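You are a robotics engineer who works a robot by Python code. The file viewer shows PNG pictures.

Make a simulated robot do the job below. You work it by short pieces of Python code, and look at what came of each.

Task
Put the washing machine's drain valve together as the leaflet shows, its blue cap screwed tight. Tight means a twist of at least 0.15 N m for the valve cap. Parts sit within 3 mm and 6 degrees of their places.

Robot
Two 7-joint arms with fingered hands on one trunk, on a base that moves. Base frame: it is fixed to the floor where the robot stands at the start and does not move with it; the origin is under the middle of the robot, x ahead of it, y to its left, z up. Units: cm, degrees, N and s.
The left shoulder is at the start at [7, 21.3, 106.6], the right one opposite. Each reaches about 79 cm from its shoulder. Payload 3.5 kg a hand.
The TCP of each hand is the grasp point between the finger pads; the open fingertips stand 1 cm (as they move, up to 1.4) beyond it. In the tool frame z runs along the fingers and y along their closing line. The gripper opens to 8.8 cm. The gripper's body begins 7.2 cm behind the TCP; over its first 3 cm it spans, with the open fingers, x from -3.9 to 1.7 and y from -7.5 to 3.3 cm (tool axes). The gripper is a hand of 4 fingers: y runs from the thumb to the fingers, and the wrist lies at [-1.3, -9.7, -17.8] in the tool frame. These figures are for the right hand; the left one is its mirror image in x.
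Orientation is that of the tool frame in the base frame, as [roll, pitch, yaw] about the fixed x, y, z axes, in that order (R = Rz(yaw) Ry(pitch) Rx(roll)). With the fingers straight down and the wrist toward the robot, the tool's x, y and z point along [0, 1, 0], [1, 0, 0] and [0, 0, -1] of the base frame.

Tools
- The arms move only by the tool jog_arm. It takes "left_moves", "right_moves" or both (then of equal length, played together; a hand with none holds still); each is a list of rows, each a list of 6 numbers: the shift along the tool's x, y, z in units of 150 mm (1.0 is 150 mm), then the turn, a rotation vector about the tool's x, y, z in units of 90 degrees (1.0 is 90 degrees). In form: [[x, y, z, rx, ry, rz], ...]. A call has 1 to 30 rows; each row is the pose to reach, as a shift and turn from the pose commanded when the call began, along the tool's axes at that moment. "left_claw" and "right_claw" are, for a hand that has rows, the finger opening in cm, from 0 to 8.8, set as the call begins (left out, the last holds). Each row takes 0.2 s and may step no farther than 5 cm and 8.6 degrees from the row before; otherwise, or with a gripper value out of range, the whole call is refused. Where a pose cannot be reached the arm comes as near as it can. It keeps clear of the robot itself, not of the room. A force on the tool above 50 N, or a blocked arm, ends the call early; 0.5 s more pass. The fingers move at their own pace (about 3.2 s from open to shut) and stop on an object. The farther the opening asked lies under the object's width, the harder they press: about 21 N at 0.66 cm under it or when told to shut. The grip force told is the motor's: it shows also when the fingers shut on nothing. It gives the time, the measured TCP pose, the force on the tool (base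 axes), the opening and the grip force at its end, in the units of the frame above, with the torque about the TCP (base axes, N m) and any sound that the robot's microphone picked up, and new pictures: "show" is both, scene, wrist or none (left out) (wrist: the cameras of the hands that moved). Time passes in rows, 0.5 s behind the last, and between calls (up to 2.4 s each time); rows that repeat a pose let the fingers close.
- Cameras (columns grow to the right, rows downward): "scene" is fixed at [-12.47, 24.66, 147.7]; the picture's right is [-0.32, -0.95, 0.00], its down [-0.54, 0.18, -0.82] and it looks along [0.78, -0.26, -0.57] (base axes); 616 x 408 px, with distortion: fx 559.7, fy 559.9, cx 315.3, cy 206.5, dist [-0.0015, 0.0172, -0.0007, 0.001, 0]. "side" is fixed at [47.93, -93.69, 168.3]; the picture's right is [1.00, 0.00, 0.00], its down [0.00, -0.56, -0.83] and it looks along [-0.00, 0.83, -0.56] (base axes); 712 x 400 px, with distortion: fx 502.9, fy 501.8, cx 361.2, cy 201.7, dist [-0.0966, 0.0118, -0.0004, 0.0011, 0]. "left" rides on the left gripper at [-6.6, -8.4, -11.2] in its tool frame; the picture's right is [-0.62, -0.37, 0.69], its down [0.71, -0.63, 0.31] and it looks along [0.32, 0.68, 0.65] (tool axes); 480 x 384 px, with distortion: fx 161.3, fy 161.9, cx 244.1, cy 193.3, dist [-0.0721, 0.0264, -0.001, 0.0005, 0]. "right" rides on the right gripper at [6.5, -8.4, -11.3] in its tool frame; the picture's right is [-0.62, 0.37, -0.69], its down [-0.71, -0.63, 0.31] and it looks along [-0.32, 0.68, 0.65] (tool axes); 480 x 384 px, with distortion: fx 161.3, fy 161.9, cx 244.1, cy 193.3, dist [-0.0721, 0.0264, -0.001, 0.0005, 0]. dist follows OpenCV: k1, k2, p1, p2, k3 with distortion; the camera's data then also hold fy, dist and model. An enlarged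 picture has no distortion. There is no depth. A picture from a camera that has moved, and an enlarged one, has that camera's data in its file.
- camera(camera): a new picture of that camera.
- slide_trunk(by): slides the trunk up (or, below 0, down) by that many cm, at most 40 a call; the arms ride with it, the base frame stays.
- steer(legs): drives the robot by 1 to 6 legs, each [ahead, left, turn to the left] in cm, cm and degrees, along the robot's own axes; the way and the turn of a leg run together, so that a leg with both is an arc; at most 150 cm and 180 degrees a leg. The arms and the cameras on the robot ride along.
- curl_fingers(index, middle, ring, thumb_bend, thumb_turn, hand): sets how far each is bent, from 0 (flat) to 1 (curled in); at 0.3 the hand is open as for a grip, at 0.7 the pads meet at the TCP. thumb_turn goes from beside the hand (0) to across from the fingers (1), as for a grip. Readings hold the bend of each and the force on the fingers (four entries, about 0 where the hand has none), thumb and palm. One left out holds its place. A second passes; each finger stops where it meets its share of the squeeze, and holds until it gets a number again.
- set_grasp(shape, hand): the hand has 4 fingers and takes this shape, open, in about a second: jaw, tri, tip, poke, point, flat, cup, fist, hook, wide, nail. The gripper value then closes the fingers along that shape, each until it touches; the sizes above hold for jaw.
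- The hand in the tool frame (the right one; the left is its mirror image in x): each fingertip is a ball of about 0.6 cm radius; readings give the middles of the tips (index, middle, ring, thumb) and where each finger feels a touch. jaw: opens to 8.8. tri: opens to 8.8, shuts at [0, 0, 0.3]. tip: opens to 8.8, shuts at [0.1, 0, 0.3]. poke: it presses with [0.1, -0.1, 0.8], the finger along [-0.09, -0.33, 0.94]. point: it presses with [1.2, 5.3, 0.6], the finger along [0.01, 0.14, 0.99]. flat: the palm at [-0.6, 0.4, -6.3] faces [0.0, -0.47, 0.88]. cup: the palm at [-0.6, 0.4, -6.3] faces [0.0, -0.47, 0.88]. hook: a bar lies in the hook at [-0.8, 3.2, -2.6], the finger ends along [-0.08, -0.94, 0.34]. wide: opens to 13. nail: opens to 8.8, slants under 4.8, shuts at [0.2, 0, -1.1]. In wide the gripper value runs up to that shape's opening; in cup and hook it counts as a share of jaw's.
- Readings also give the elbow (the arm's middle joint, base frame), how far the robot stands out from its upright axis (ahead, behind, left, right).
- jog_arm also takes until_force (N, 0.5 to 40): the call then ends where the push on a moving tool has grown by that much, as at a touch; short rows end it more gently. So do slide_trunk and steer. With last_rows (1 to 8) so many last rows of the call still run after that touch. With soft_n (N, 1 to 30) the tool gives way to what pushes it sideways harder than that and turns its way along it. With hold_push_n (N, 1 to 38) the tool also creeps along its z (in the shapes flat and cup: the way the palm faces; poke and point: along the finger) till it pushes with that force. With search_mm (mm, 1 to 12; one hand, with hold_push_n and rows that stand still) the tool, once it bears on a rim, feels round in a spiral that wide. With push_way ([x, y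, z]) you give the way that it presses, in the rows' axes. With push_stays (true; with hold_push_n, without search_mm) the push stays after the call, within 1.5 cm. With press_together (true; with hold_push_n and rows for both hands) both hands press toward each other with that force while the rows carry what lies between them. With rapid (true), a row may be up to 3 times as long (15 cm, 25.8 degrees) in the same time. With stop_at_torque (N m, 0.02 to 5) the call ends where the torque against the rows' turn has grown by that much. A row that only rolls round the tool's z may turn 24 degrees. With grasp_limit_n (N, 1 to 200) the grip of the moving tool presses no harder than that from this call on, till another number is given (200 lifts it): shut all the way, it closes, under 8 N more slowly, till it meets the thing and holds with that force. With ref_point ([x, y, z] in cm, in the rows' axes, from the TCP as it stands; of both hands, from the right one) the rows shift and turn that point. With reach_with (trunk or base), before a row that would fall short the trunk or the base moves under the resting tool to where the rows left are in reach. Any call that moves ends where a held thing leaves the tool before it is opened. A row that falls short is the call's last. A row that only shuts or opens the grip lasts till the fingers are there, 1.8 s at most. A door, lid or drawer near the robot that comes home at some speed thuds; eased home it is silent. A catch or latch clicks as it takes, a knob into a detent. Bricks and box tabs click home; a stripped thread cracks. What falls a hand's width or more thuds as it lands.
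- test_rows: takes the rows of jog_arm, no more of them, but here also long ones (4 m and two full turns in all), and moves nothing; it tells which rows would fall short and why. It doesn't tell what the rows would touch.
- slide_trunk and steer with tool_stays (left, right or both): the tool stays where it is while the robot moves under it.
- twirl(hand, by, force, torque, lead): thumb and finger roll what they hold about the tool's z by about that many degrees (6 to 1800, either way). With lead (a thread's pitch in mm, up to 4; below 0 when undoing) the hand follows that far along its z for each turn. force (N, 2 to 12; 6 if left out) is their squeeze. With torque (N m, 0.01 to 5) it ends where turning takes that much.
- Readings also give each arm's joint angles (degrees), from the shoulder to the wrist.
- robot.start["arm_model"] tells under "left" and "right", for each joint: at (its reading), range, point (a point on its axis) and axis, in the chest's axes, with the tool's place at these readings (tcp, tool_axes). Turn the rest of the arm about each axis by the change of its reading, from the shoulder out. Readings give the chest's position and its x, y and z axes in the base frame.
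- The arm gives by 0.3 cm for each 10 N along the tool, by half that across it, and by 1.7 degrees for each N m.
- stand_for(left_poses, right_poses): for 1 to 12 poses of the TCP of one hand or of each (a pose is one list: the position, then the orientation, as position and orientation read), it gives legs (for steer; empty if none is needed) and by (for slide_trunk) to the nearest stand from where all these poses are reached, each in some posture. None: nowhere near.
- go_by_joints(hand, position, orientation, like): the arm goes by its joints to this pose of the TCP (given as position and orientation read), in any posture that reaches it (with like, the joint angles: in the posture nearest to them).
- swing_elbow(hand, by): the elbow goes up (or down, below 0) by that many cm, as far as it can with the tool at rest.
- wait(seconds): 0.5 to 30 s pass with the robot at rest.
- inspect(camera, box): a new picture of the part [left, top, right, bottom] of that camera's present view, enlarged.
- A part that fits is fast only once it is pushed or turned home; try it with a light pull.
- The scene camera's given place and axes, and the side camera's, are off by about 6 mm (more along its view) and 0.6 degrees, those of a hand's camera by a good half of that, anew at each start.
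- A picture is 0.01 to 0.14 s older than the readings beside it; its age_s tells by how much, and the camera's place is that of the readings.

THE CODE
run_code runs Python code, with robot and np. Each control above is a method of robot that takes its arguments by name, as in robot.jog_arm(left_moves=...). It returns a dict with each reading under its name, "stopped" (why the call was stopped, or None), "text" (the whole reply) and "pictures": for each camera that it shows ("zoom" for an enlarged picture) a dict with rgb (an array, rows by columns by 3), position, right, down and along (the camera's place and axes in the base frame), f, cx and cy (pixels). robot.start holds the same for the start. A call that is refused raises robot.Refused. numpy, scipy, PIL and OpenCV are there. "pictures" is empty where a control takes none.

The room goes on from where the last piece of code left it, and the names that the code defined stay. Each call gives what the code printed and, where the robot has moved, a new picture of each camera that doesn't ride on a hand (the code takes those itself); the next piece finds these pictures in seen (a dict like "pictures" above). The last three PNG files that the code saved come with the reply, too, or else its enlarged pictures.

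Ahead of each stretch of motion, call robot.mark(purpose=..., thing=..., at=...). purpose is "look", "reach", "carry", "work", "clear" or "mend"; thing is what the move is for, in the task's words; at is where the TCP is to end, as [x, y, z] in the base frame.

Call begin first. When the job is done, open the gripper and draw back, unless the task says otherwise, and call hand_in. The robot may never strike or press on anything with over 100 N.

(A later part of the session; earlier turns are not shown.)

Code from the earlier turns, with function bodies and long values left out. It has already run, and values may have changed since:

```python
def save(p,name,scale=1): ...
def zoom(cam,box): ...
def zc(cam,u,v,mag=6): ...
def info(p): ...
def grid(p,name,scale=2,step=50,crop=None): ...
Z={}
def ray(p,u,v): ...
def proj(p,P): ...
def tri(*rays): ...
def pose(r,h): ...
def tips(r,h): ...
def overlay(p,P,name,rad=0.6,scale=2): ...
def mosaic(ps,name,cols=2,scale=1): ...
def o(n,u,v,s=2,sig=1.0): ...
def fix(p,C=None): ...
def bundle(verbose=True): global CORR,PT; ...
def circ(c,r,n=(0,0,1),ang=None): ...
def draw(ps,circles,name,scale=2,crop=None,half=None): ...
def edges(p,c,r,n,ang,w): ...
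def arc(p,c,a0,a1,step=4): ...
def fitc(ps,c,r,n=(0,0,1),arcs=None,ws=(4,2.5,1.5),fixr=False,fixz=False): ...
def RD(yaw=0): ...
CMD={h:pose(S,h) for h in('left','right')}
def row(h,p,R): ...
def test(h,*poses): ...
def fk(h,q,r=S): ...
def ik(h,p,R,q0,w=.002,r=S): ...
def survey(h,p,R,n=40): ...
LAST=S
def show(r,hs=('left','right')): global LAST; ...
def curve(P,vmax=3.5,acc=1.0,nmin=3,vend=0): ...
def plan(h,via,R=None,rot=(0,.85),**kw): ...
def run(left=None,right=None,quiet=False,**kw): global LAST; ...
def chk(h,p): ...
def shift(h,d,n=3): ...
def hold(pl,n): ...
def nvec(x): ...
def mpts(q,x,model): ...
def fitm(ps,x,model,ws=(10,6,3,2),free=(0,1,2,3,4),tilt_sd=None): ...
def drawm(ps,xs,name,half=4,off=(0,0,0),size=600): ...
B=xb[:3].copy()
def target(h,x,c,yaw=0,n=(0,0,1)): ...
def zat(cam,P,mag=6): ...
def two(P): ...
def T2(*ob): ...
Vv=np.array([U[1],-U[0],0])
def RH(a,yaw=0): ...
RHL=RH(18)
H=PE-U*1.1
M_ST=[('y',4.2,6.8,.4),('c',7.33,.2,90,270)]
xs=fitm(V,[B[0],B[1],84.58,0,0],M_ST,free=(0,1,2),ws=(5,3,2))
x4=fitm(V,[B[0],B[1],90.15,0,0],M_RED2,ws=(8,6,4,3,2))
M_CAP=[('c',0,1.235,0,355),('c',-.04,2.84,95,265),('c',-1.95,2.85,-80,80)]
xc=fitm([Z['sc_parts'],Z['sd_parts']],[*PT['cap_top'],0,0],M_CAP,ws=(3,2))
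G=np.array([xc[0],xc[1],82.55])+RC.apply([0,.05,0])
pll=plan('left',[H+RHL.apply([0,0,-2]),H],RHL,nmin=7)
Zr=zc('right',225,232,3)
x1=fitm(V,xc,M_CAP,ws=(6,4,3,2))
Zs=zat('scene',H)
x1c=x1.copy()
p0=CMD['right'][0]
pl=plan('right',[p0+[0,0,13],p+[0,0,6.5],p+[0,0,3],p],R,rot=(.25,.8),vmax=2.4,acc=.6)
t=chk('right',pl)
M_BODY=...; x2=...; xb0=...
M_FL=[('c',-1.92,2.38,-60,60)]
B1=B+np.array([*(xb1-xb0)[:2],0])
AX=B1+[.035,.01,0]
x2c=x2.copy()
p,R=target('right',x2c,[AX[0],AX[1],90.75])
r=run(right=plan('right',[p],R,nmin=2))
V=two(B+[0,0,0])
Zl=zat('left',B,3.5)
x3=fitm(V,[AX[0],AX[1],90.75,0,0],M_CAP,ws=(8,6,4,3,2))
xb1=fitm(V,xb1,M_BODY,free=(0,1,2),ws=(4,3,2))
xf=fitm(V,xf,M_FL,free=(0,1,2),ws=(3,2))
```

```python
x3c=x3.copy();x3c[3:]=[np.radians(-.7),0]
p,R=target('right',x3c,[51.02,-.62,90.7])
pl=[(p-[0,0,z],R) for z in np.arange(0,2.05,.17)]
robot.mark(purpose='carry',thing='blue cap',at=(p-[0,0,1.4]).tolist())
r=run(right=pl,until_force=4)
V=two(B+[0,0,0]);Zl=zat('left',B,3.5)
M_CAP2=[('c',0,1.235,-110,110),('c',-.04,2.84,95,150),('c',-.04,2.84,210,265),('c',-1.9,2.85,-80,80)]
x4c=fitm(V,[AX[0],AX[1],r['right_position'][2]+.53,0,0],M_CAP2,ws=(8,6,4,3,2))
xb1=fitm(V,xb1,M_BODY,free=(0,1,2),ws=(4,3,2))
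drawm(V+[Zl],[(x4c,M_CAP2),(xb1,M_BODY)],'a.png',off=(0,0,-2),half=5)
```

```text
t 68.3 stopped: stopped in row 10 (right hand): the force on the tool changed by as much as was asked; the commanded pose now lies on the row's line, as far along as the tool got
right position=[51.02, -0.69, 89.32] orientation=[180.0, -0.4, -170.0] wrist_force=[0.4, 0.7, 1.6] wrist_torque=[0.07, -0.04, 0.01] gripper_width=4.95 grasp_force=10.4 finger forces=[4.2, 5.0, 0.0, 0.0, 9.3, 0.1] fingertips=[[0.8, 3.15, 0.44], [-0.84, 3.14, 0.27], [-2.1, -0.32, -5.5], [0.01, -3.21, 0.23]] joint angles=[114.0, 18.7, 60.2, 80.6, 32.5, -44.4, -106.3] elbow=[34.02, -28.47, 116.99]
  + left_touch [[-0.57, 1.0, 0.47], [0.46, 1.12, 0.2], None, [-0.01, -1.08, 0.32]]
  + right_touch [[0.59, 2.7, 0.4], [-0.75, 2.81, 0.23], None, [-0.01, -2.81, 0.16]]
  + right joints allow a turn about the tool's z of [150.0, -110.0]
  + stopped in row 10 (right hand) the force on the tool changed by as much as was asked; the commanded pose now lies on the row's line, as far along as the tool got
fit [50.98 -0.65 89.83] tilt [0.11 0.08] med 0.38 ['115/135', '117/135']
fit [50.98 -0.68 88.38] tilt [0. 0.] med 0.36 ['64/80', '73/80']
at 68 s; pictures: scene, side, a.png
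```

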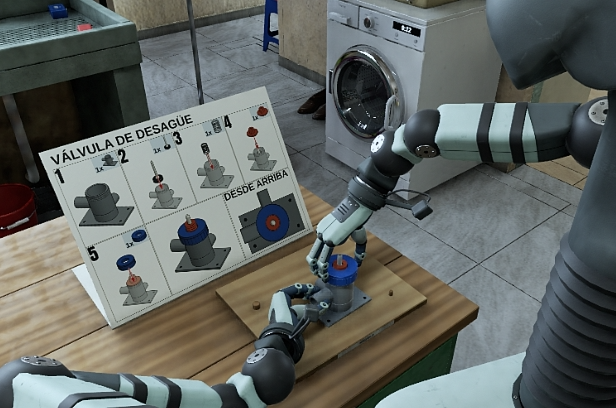

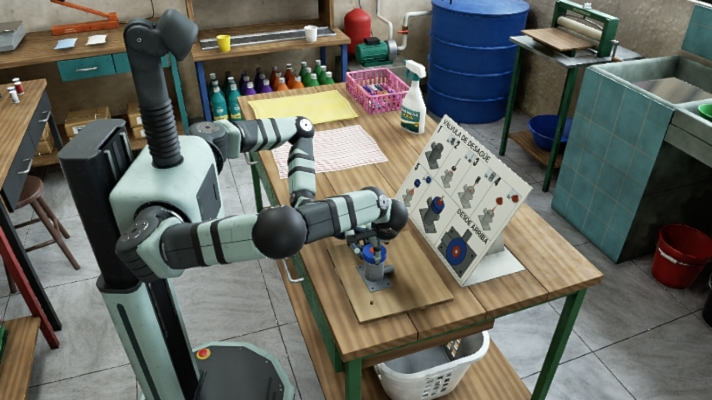

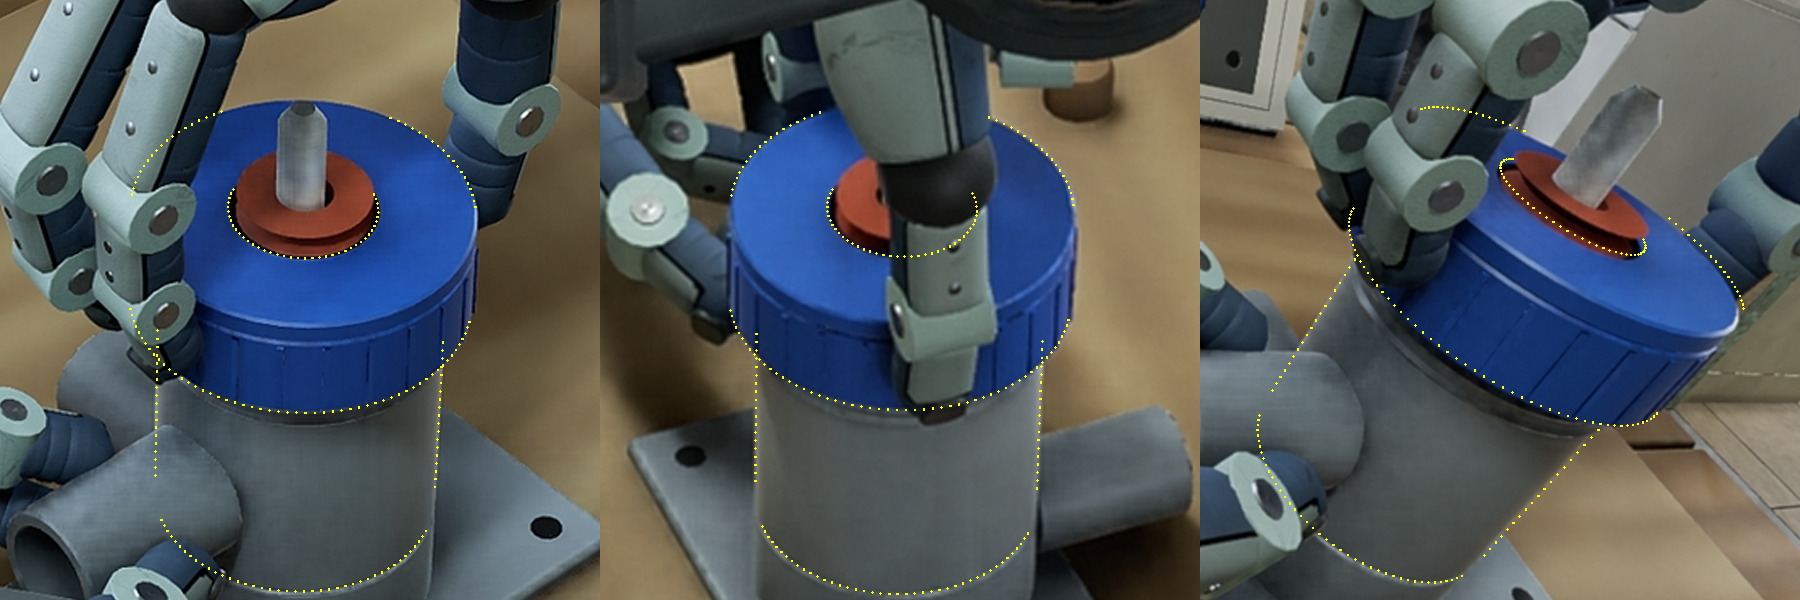

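```python
def rollrows(total,step,dxy=(0,0),dz=0,ease=True):
    n=int(np.ceil(abs(total)/step))+(2 if ease else 0)
    w=np.ones(n)
    if ease: w[0]=w[-1]=.33;w[1]=w[-2]=.67
    f=np.cumsum(w)/w.sum()
    return [[float(dxy[0]*k/15),float(dxy[1]*k/15),float(dz*k/15),0,0,float(total*k/90)] for k in f]
def look(name='a.png',z=None):
    global x4c,xb1
    V=two(B+[0,0,0]);Zl=zat('left',B,3.5)
    g=x4c.copy()
    if z: g[2]=z
    x4c=fitm(V,g,M_CAP2,ws=(10,6,4,3,2))
    xb1=fitm(V,xb1,M_BODY,free=(0,1,2),ws=(8,4,3,2))
    drawm(V+[Zl],[(x4c,M_CAP2),(xb1,M_BODY)],name,off=(0,0,-2),half=5)
rows=rollrows(120,10)
t=robot.test_rows(right_moves=rows)['text'];print(t)
if t.startswith('every'):
    robot.mark(purpose='work',thing='blue cap',at=[51.0,-.67,89.2])
    r=robot.jog_arm(right_moves=rows,hold_push_n=4,stop_at_torque=.2);show(r);CMD['right']=pose(r,'right')
    look(z=r['right_position'][2]+.52)
```

```text
every row is in reach
right fingertips at the last pose, as now bent (base frame): [[54.1, -0.9, 88.8], [53.5, -2.5, 88.9], [49.9, -2.5, 94.7], [47.9, 0.4, 89.0]]
t 71.5 stopped: None
left position=[49.4, 3.38, 85.08] orientation=[-179.9, 72.1, 112.6] wrist_force=[-1.2, -1.9, 0.5] wrist_torque=[-0.02, -0.01, -0.03] gripper_width=1.49 grasp_force=10.0 finger forces=[5.1, 4.0, 0.1, 0.0, 10.3, 0.1] fingertips=[[-0.76, 1.23, 0.43], [0.63, 1.29, 0.27], [2.22, -0.44, -5.48], [-0.01, -1.59, 0.19]] joint angles=[79.6, 45.3, 53.6, 124.3, -43.9, 44.1, -38.8] elbow=[28.69, 40.9, 100.65]
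right position=[50.9, -0.7, 89.14] orientation=[-179.8, 0.2, 70.3] wrist_force=[3.5, 1.8, 3.4] wrist_torque=[-0.03, -0.06, 0.0] gripper_width=4.95 grasp_force=10.1 finger forces=[6.7, 5.4, 0.0, 0.0, 9.1, 0.0] fingertips=[[0.66, 3.05, 0.34], [-0.6, 3.23, 0.31], [-2.1, -0.32, -5.5], [0.1, -3.25, 0.29]] joint angles=[120.4, -1.8, 67.0, 95.1, 79.4, 5.3, 23.7] elbow=[32.74, -17.83, 120.69]
  + left_touch [[-0.46, 0.84, 0.39], [0.46, 1.03, 0.18], None, [0.09, -1.04, 0.26]]
  + right_touch [[0.63, 2.75, 0.27], [-0.55, 2.8, 0.31], None, [0.05, -2.73, 0.25]]
  + right joints allow a turn about the tool's z of [30.0, -230.0]
fit [50.86 -0.73 89.75] tilt [ 0.69 -0.41] med 0.38 ['118/135', '121/135']
fit [50.87 -0.74 88.39] tilt [0. 0.] med 0.3 ['63/80', '68/80']
at 71 s; pictures: scene, side, a.png
```

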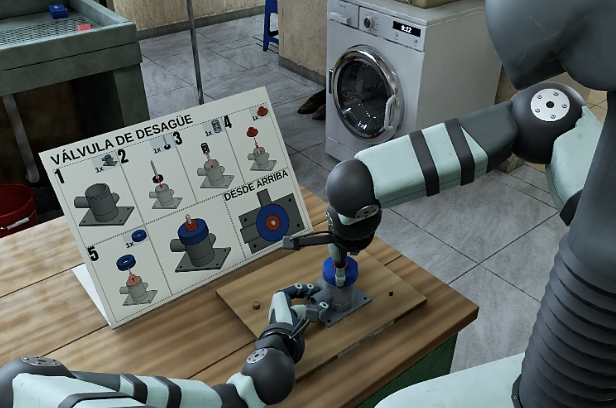

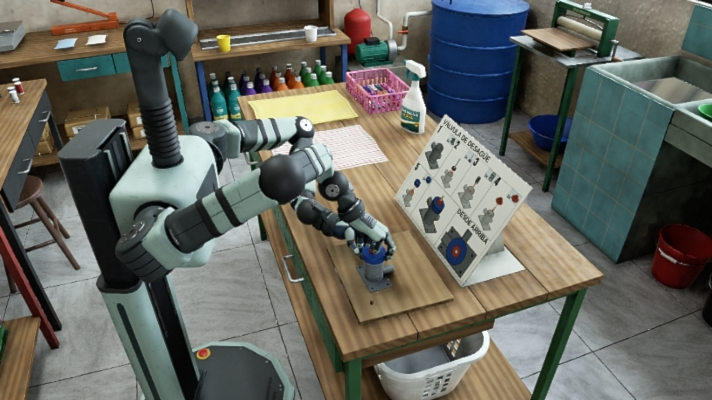

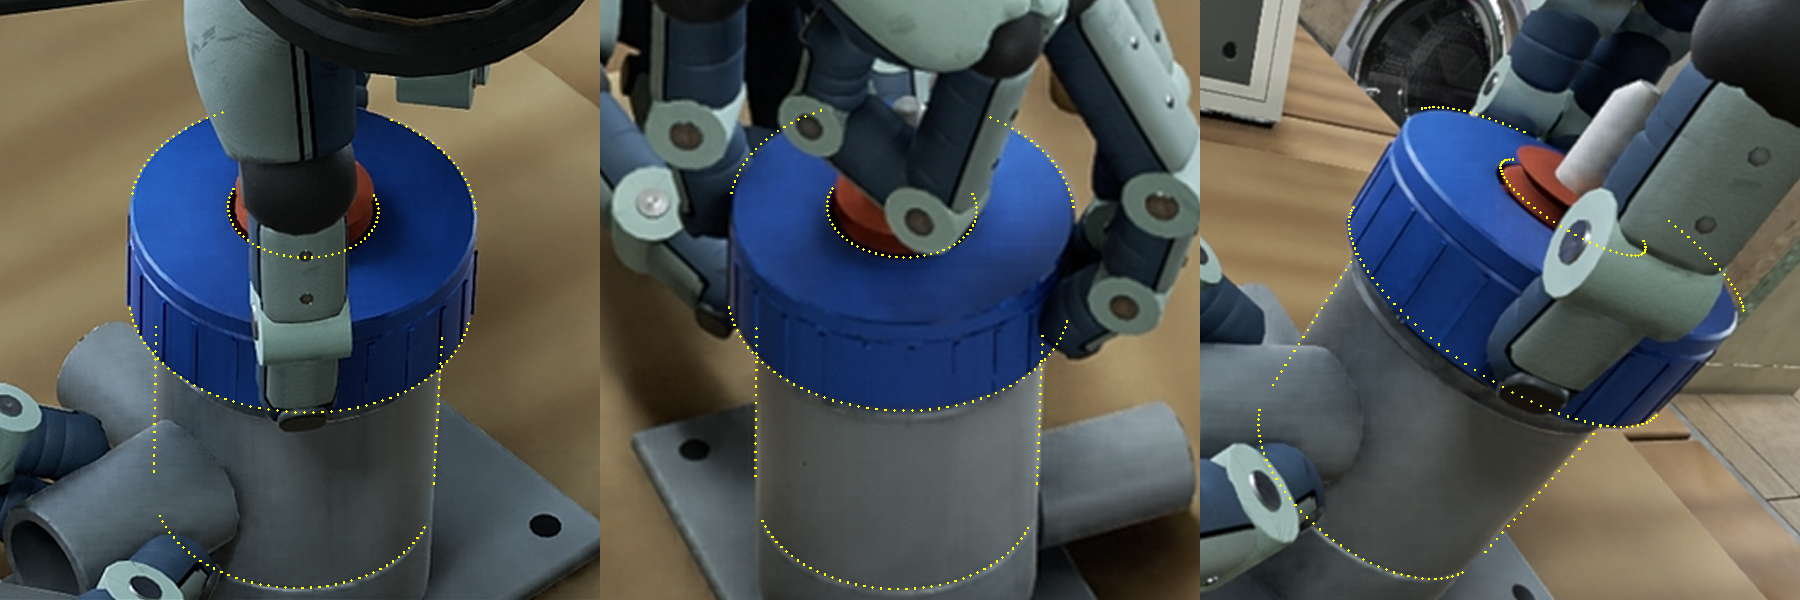

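```python
TURN=120
def back(ang,cen,z):
    global LAST
    p,R=pose(LAST,'right');d=R.inv().apply(np.array([cen[0],cen[1],z])-p)
    rows=[[0.]*6]+rollrows(-ang,20)
    r=robot.jog_arm(right_moves=rows,right_claw=6.8);show(r,['right']);CMD['right']=pose(r,'right');return r
rows=rollrows(-200,20);print(robot.test_rows(right_moves=rows+rows[::-1]+[[0]*6])['text'])
rows=rollrows(-190,20);t=robot.test_rows(right_moves=rows+rows[::-1]+[[0]*6])['text'];print(t)
if t.startswith('every'):
    robot.mark(purpose='work',thing='blue cap',at=[51.0,-.67,89.2])
    r=back(190,(50.95,-.68),89.2)
    look()
```

```text
every row is in reach
right fingertips at the last pose, as now bent (base frame): [[54.0, -1.1, 88.6], [53.7, -2.4, 88.6], [49.8, -2.6, 94.4], [47.9, 0.5, 88.6]]
every row is in reach
right fingertips at the last pose, as now bent (base frame): [[54.0, -1.1, 88.6], [53.7, -2.4, 88.6], [49.8, -2.6, 94.4], [47.9, 0.5, 88.6]]
t 75.9 stopped: None
right position=[51.07, -0.61, 88.84] orientation=[179.2, -0.1, -99.6] wrist_force=[-0.4, 0.8, 0.2] wrist_torque=[0.04, -0.01, -0.02] gripper_width=6.84 grasp_force=0.0 finger forces=[0.1, 0.0, 0.1, 0.0, 0.0, 0.0] fingertips=[[0.65, 3.93, 0.28], [-0.76, 4.04, 0.32], [-2.15, -0.55, -4.59], [0.1, -4.05, 0.23]] joint angles=[108.9, -11.5, 27.2, 40.3, -5.3, -101.8, -138.5] elbow=[34.75, -14.11, 113.37]
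  + left_touch [[-0.58, 0.99, 0.43], [0.44, 0.97, 0.23], None, [0.06, -1.15, 0.15]]
  + right joints allow a turn about the tool's z of [220.0, -40.0]
fit [50.93 -0.61 89.73] tilt [ 0.56 -0.36] med 0.43 ['84/135', '133/135']
fit [50.93 -0.63 88.38] tilt [0. 0.] med 0.34 ['55/80', '64/80']
at 76 s; pictures: scene, side, a.png
```

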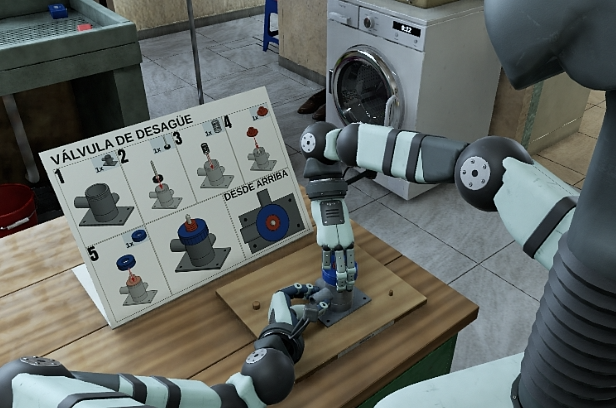

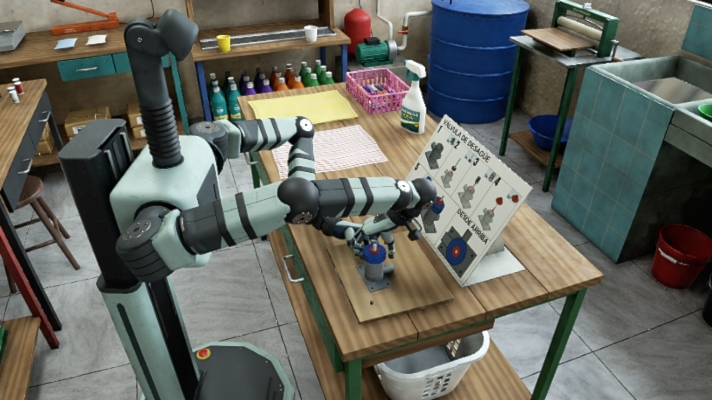

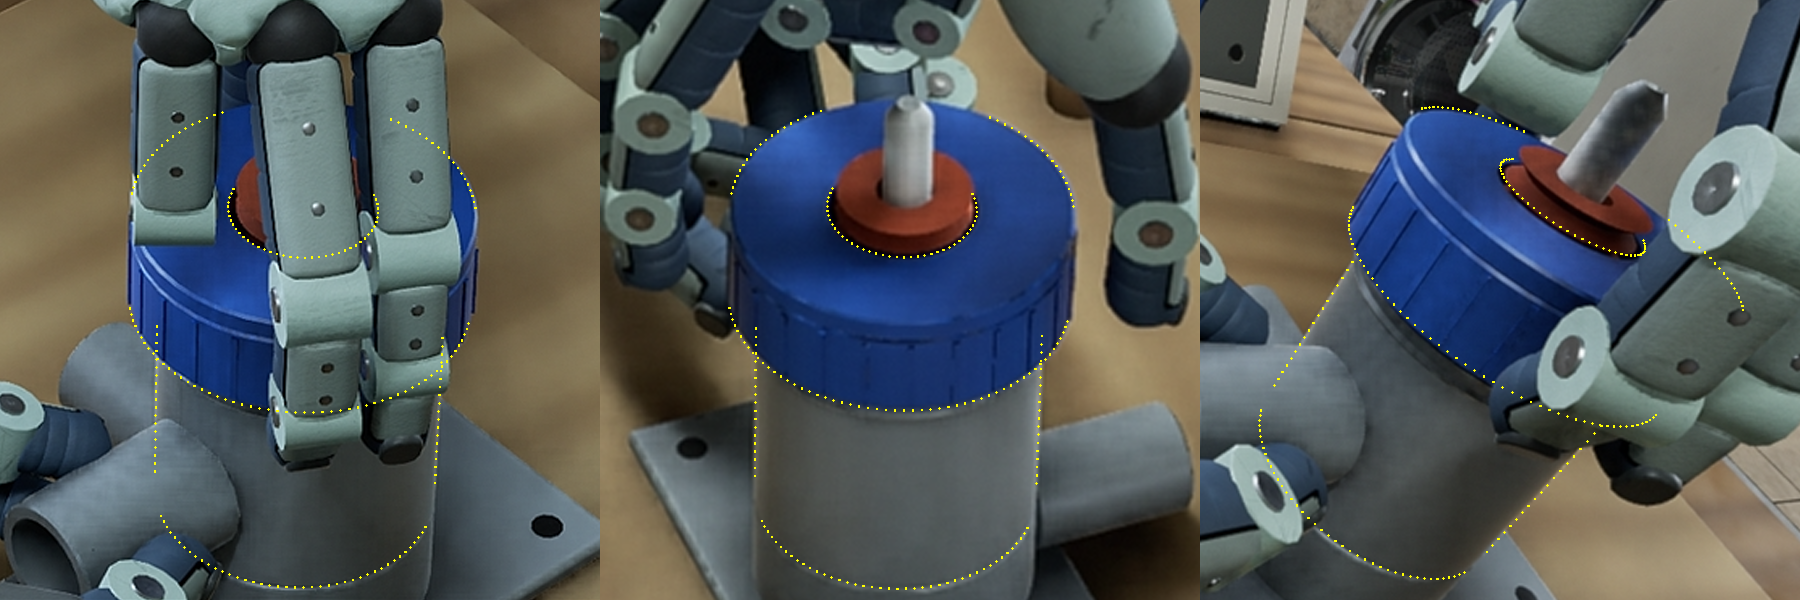

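```python
def grip(cen,z,**kw):
    p,R=pose(LAST,'right');d=R.inv().apply(np.array([cen[0],cen[1],z])-p)/15
    r=robot.jog_arm(right_moves=[[*(d*.6).tolist(),0,0,0]]+[[*d.tolist(),0,0,0]]*2,right_claw=0,**kw);show(r,['right']);return r
def turn(ang,step,tq=.15,push=2):
    global TURN
    R0=pose(LAST,'right')[1];y0=LAST['right_orientation'][2]
    r=robot.jog_arm(right_moves=rollrows(ang,step),hold_push_n=push,stop_at_torque=tq);show(r);CMD['right']=pose(r,'right')
    TURN+=(y0-r['right_orientation'][2]+20)%360-20;print('TURN',TURN);return r
robot.mark(purpose='work',thing='blue cap',at=[51.0,-.62,89.0])
r=grip((51.03,-.61),89.17)
r=turn(190,12)
look(z=r['right_position'][2]+.58)
```

```text
t 77.0 stopped: None
right position=[50.89, -0.79, 89.26] orientation=[179.3, 0.0, -99.8] wrist_force=[0.4, 0.2, -0.4] wrist_torque=[0.03, 0.03, 0.0] gripper_width=5.45 grasp_force=8.9 finger forces=[0.4, 0.6, 0.1, 0.1, 0.5, 0.1] fingertips=[[0.7, 2.97, 0.27], [-0.74, 3.08, 0.23], [-2.15, -0.55, -4.59], [0.06, -3.58, 0.38]] joint angles=[109.6, -11.2, 27.5, 41.2, -5.3, -101.6, -138.3] elbow=[34.82, -14.25, 113.64]
  + left_touch [[-0.61, 1.06, 0.4], [0.52, 0.96, 0.24], None, [-0.06, -1.04, 0.17]]
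  + right_touch [[0.72, 2.5, 0.3], [-0.66, 2.64, 0.31], None, [0.0, -3.07, 0.35]]
  + right joints allow a turn about the tool's z of [220.0, -40.0]
t 81.1 stopped: None
left position=[49.4, 3.43, 85.08] orientation=[179.8, 72.0, 112.1] wrist_force=[-1.1, -1.3, 0.6] wrist_torque=[0.01, 0.01, -0.05] gripper_width=1.48 grasp_force=6.3 finger forces=[3.8, 4.0, 0.1, 0.0, 8.6, 0.0] fingertips=[[-0.72, 1.25, 0.31], [0.63, 1.29, 0.27], [2.22, -0.44, -5.48], [0.03, -1.57, 0.28]] joint angles=[79.6, 45.4, 53.6, 124.4, -43.8, 44.0, -38.8] elbow=[28.64, 40.68, 100.89]
right position=[50.85, -0.86, 88.99] orientation=[-179.5, 0.0, 69.9] wrist_force=[2.4, 1.2, 2.0] wrist_torque=[-0.04, -0.09, 0.06] gripper_width=5.02 grasp_force=9.4 finger forces=[6.0, 4.6, 0.0, 0.0, 8.8, 0.0] fingertips=[[0.7, 2.97, 0.27], [-0.71, 3.0, 0.29], [-2.09, -0.44, -5.52], [0.08, -3.34, 0.3]] joint angles=[127.1, -4.8, 58.5, 97.2, 69.8, -0.6, 27.5] elbow=[31.31, -16.37, 123.02]
  + left_touch [[-0.67, 0.9, 0.41], [0.54, 1.01, 0.19], None, [-0.05, -1.13, 0.32]]
  + right_touch [[0.69, 2.64, 0.27], [-0.6, 2.71, 0.32], None, [0.13, -2.87, 0.21]]
  + right joints allow a turn about the tool's z of [30.0, -230.0]
TURN 310.3
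fit [50.69 -0.75 89.59] tilt [ 0.83 -0.22] med 0.4 ['119/135', '110/135']
fit [50.7  -0.77 88.36] tilt [0. 0.] med 0.44 ['59/80', '70/80']
at 81 s; pictures: scene, side, a.png
```

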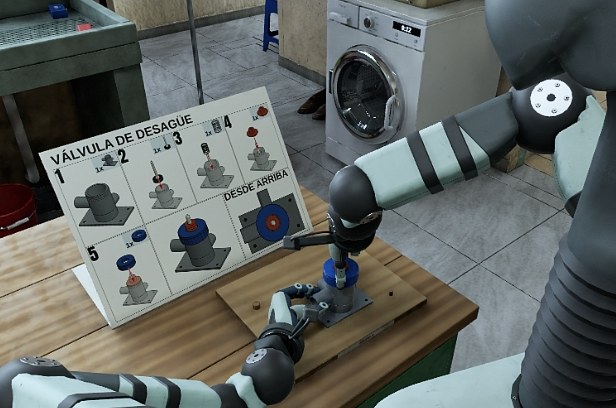

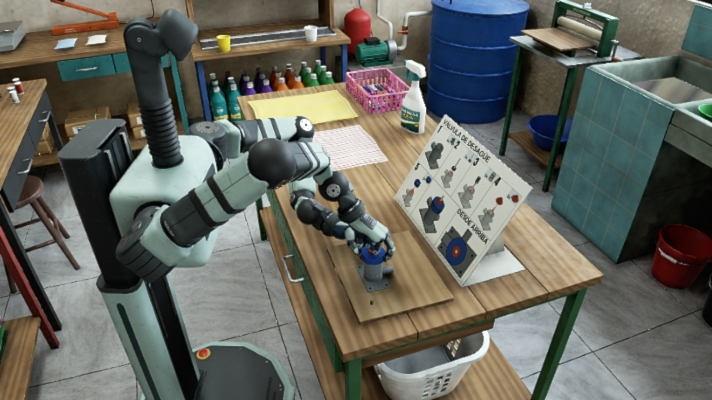

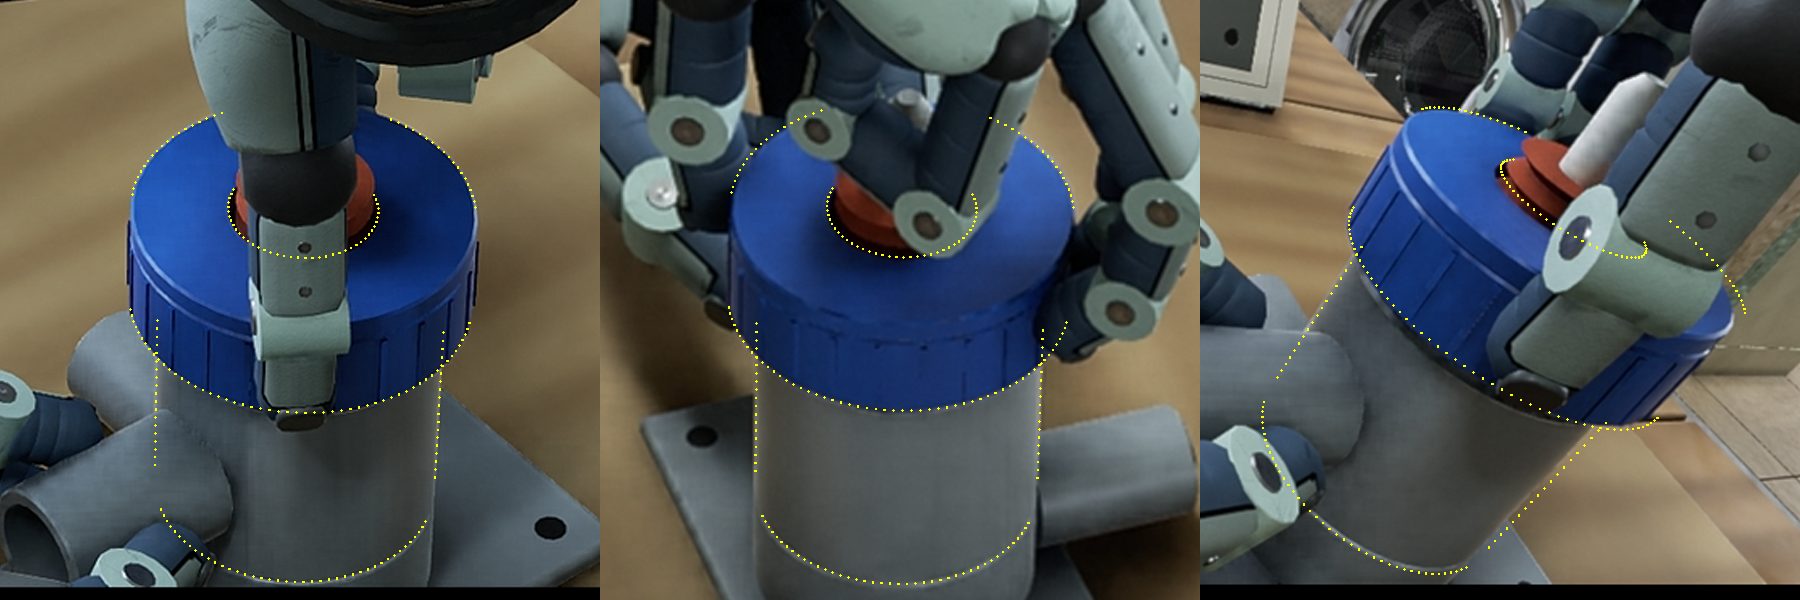

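```python
def back(ang,d=(0,0,0)):
    p,R=pose(LAST,'right');e=(R.inv().apply(np.array(d,float))/15).tolist()
    rows=[[0.]*6]+[e+q[3:] for q in rollrows(-ang,21)]
    r=robot.jog_arm(right_moves=rows,right_claw=6.8);show(r,['right']);CMD['right']=pose(r,'right');return r
def turn(ang,step,tq=.15,push=2,shut=True,**kw):
    global TURN
    y0=LAST['right_orientation'][2]
    if shut: kw['right_claw']=0
    r=robot.jog_arm(right_moves=([[0.]*6] if shut else [])+rollrows(ang,step),hold_push_n=push,stop_at_torque=tq,**kw);show(r);CMD['right']=pose(r,'right')
    TURN+=(y0-r['right_orientation'][2]+20)%360-20;print('TURN',TURN);return r
robot.mark(purpose='work',thing='blue cap',at=[51.0,-.68,88.85])
r=back(190,(.15,.15,.15))
if not r['stopped'] and abs(x4c[2]-.55-r['right_position'][2])<.3:
    r=turn(190,13)
look(z=x4c[2]-.15)
```

```text
t 85.0 stopped: None
right position=[50.91, -0.46, 89.09] orientation=[179.3, -0.3, -99.7] wrist_force=[0.3, 0.2, 0.2] wrist_torque=[-0.01, -0.01, -0.01] gripper_width=6.89 grasp_force=0.1 finger forces=[0.1, 0.0, 0.0, 0.1, 0.0, 0.0] fingertips=[[0.8, 3.94, 0.36], [-0.8, 4.02, 0.28], [-2.02, -0.69, -4.66], [0.04, -4.13, 0.31]] joint angles=[107.9, -10.7, 28.1, 39.3, -13.4, -102.5, -130.4] elbow=[35.27, -14.16, 113.24]
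  + left_touch [[-0.63, 0.97, 0.39], [0.53, 1.14, 0.21], None, [-0.11, -1.12, 0.35]]
  + right joints allow a turn about the tool's z of [220.0, -40.0]
t 90.4 stopped: None
left position=[49.39, 3.4, 85.1] orientation=[-180.0, 72.1, 112.5] wrist_force=[-0.4, 2.0, 0.0] wrist_torque=[0.0, -0.01, -0.02] gripper_width=1.58 grasp_force=7.0 finger forces=[3.4, 3.8, 0.1, 0.0, 7.1, 0.0] fingertips=[[-0.8, 1.33, 0.48], [0.87, 1.41, 0.28], [2.22, -0.44, -5.48], [-0.06, -1.61, 0.12]] joint angles=[79.7, 45.5, 53.6, 124.4, -43.7, 44.0, -38.7] elbow=[28.65, 40.38, 100.96]
right position=[50.89, -0.83, 88.82] orientation=[-179.6, -0.1, 70.0] wrist_force=[0.4, -3.2, 2.3] wrist_torque=[-0.03, -0.03, 0.03] gripper_width=5.05 grasp_force=10.0 finger forces=[5.6, 5.3, 0.0, 0.0, 9.5, 0.1] fingertips=[[0.67, 2.98, 0.25], [-0.7, 3.0, 0.29], [-2.05, -0.46, -5.52], [0.05, -3.31, 0.29]] joint angles=[130.9, -7.5, 53.2, 98.4, 63.3, -3.3, 30.1] elbow=[29.93, -15.13, 124.47]
  + left_touch [[-0.49, 1.01, 0.41], [0.62, 1.06, 0.24], None, [-0.04, -1.06, 0.27]]
  + right_touch [[0.53, 2.65, 0.3], [-0.61, 2.63, 0.37], None, [-0.06, -3.02, 0.27]]
  + right joints allow a turn about the tool's z of [20.0, -230.0]
TURN 500.6
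fit [50.76 -0.6  89.46] tilt [ 1.37 -0.14] med 0.29 ['115/135', '110/135']
fit [50.72 -0.62 88.41] tilt [0. 0.] med 0.22 ['61/80', '65/80']
at 90 s; pictures: scene, side, a.png
```

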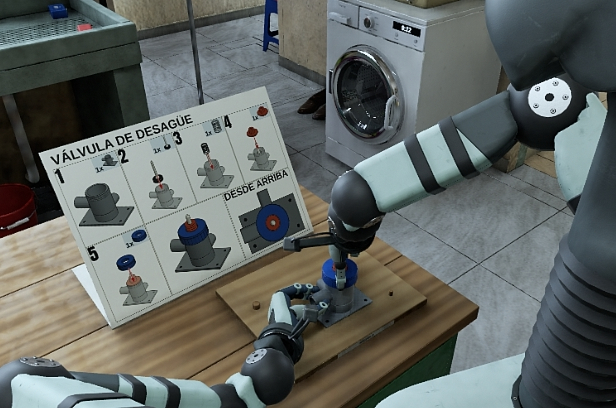

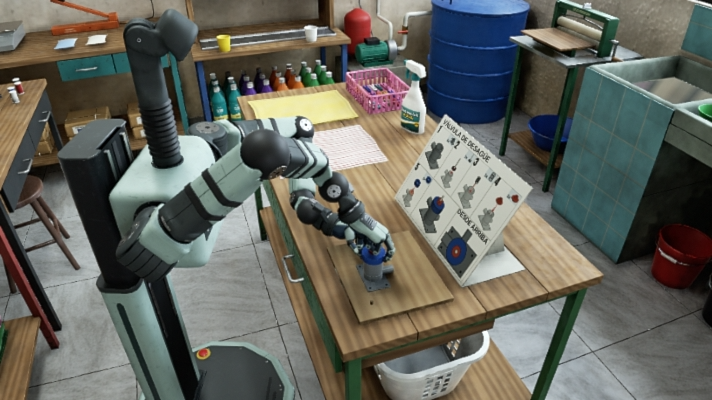

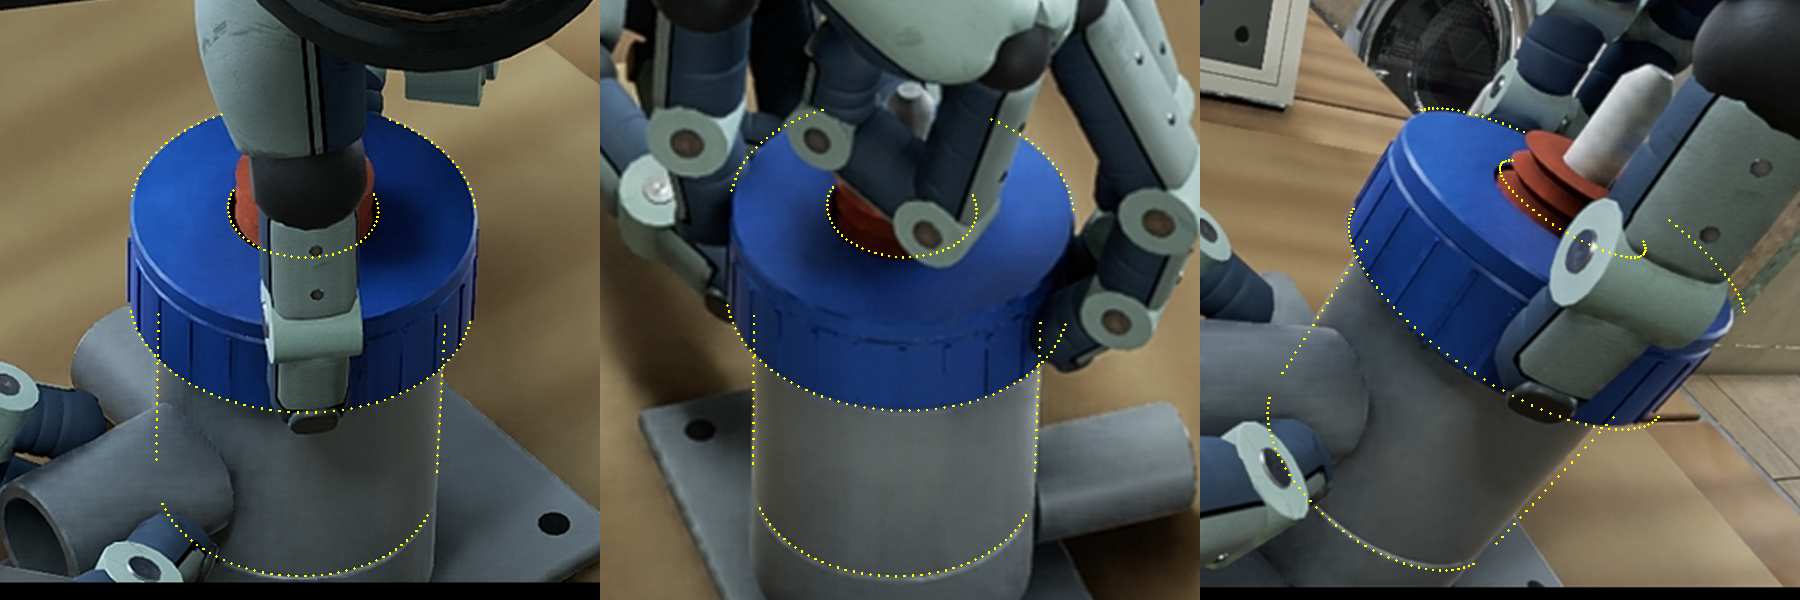

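```python
robot.mark(purpose='work',thing='blue cap',at=[50.9,-.68,88.7])
r=back(190,(.05,-.08,.15))
if not r['stopped'] and abs(x4c[2]-.55-r['right_position'][2])<.3:
    r=turn(190,13)
look(z=x4c[2]-.15)
```

```text
t 95.0 stopped: None
right position=[50.85, -0.55, 88.71] orientation=[179.3, 0.1, -99.7] wrist_force=[-0.5, -0.1, 0.6] wrist_torque=[0.04, -0.04, 0.01] gripper_width=6.98 grasp_force=0.0 finger forces=[0.0, 0.0, 0.0, 0.0, 0.0, 0.1] fingertips=[[0.68, 3.98, 0.33], [-0.71, 4.12, 0.4], [-2.07, -0.57, -4.68], [-0.04, -4.08, 0.24]] joint angles=[106.6, -9.7, 28.7, 38.9, -20.1, -102.5, -124.3] elbow=[35.37, -14.93, 112.38]
  + left_touch [[-0.56, 0.85, 0.43], [0.61, 1.0, 0.18], None, [-0.07, -1.06, 0.17]]
  + right joints allow a turn about the tool's z of [210.0, -40.0]
t 100.4 stopped: None
left position=[49.42, 3.37, 85.09] orientation=[-179.7, 72.1, 112.8] wrist_force=[-0.2, -0.1, -0.6] wrist_torque=[-0.01, -0.03, -0.01] gripper_width=1.65 grasp_force=6.3 finger forces=[3.4, 3.7, 0.2, 0.0, 7.1, 0.0] fingertips=[[-0.79, 1.25, 0.29], [0.76, 1.39, 0.27], [2.22, -0.44, -5.48], [-0.03, -1.47, 0.13]] joint angles=[79.5, 45.3, 53.6, 124.2, -43.9, 43.9, -38.8] elbow=[28.88, 40.86, 101.13]
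right position=[51.01, -0.72, 88.46] orientation=[-179.3, 0.1, 70.2] wrist_force=[-0.1, -2.1, 0.0] wrist_torque=[-0.04, -0.02, 0.03] gripper_width=5.07 grasp_force=10.4 finger forces=[4.6, 5.4, 0.0, 0.1, 8.9, 0.1] fingertips=[[0.75, 3.06, 0.27], [-0.73, 3.07, 0.26], [-2.12, -0.36, -5.52], [0.03, -3.27, 0.26]] joint angles=[133.9, -10.4, 48.5, 99.3, 57.3, -5.8, 32.6] elbow=[29.05, -13.95, 125.21]
  + left_touch [[-0.62, 0.89, 0.36], [0.6, 0.99, 0.14], None, [-0.02, -1.02, 0.2]]
  + right_touch [[0.54, 2.66, 0.26], [-0.7, 2.76, 0.29], None, [-0.12, -2.91, 0.29]]
  + right joints allow a turn about the tool's z of [10.0, -230.0]
TURN 690.7
fit [50.75 -0.64 89.28] tilt [ 1.02 -0.03] med 0.33 ['122/135', '110/135']
fit [50.74 -0.66 88.38] tilt [0. 0.] med 0.29 ['58/80', '68/80']
at 100 s; pictures: scene, side, a.png
```

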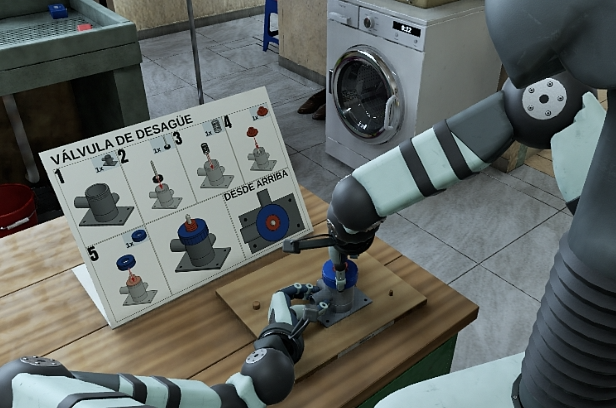

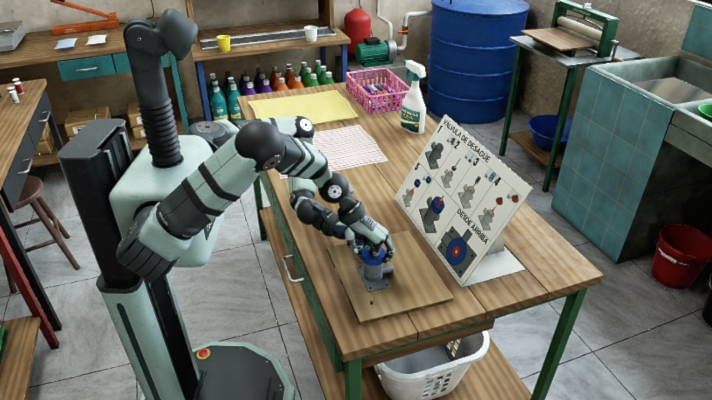

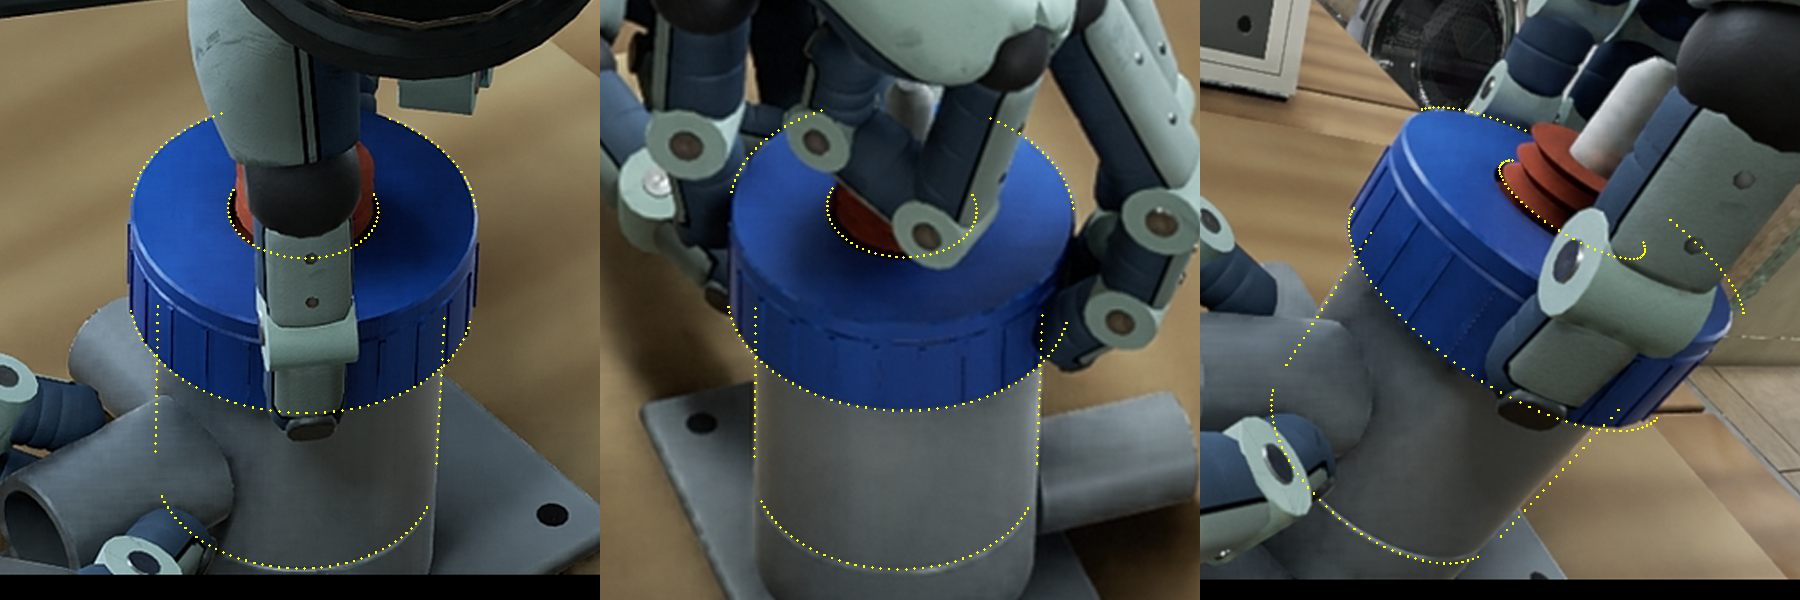

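```python
robot.mark(purpose='work',thing='blue cap',at=[50.9,-.68,88.55])
r=back(190,(.05,-.03,.28))
if not r['stopped'] and abs(x4c[2]-.55-r['right_position'][2])<.3:
    r=turn(180,12)
look(z=x4c[2]-.15)
```

```text
t 104.5 stopped: None
right position=[51.05, -0.58, 88.65] orientation=[179.2, 0.3, -99.7] wrist_force=[0.2, -0.1, 0.1] wrist_torque=[0.02, -0.01, 0.0] gripper_width=6.77 grasp_force=0.0 finger forces=[0.0, 0.0, 0.0, 0.1, 0.0, 0.0] fingertips=[[0.84, 4.0, 0.33], [-0.73, 3.97, 0.31], [-2.08, -0.66, -4.68], [-0.04, -4.15, 0.37]] joint angles=[104.7, -9.3, 30.0, 36.2, -25.3, -104.6, -119.0] elbow=[35.36, -15.27, 111.57]
  + left_touch [[-0.53, 0.88, 0.35], [0.48, 1.05, 0.17], None, [-0.13, -1.12, 0.32]]
  + right joints allow a turn about the tool's z of [200.0, -40.0]
t 109.7 stopped: None
left position=[49.25, 3.47, 85.26] orientation=[-179.7, 72.1, 112.8] wrist_force=[-0.4, 0.3, -0.4] wrist_torque=[-0.01, -0.02, -0.07] gripper_width=1.4 grasp_force=7.8 finger forces=[4.5, 4.1, 0.1, 0.0, 7.6, 0.1] fingertips=[[-0.66, 1.35, 0.35], [0.76, 1.32, 0.32], [2.22, -0.44, -5.48], [0.07, -1.43, 0.32]] joint angles=[79.7, 45.5, 53.6, 124.3, -43.7, 43.9, -38.6] elbow=[28.91, 40.55, 101.02]
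right position=[50.94, -0.82, 88.48] orientation=[-179.6, 0.0, 80.2] wrist_force=[-0.6, -2.7, 2.9] wrist_torque=[-0.06, -0.05, -0.02] gripper_width=4.99 grasp_force=9.7 finger forces=[5.6, 4.0, 0.0, 0.0, 9.7, 0.0] fingertips=[[0.74, 2.96, 0.32], [-0.8, 2.9, 0.28], [-2.08, -0.38, -5.51], [0.1, -3.25, 0.34]] joint angles=[137.9, -9.4, 43.4, 104.1, 45.9, -2.6, 26.6] elbow=[27.91, -14.09, 126.61]
  + left_touch [[-0.53, 1.03, 0.46], [0.53, 1.12, 0.24], None, [-0.02, -1.1, 0.31]]
  + right_touch [[0.65, 2.58, 0.27], [-0.73, 2.6, 0.32], None, [0.08, -2.92, 0.16]]
  + right joints allow a turn about the tool's z of [10.0, -220.0]
TURN 870.8000000000001
fit [50.72 -0.68 89.13] tilt [1.03 0.19] med 0.38 ['114/135', '113/135']
fit [50.68 -0.71 88.39] tilt [0. 0.] med 0.29 ['65/80', '63/80']
at 110 s; pictures: scene, side, a.png
```

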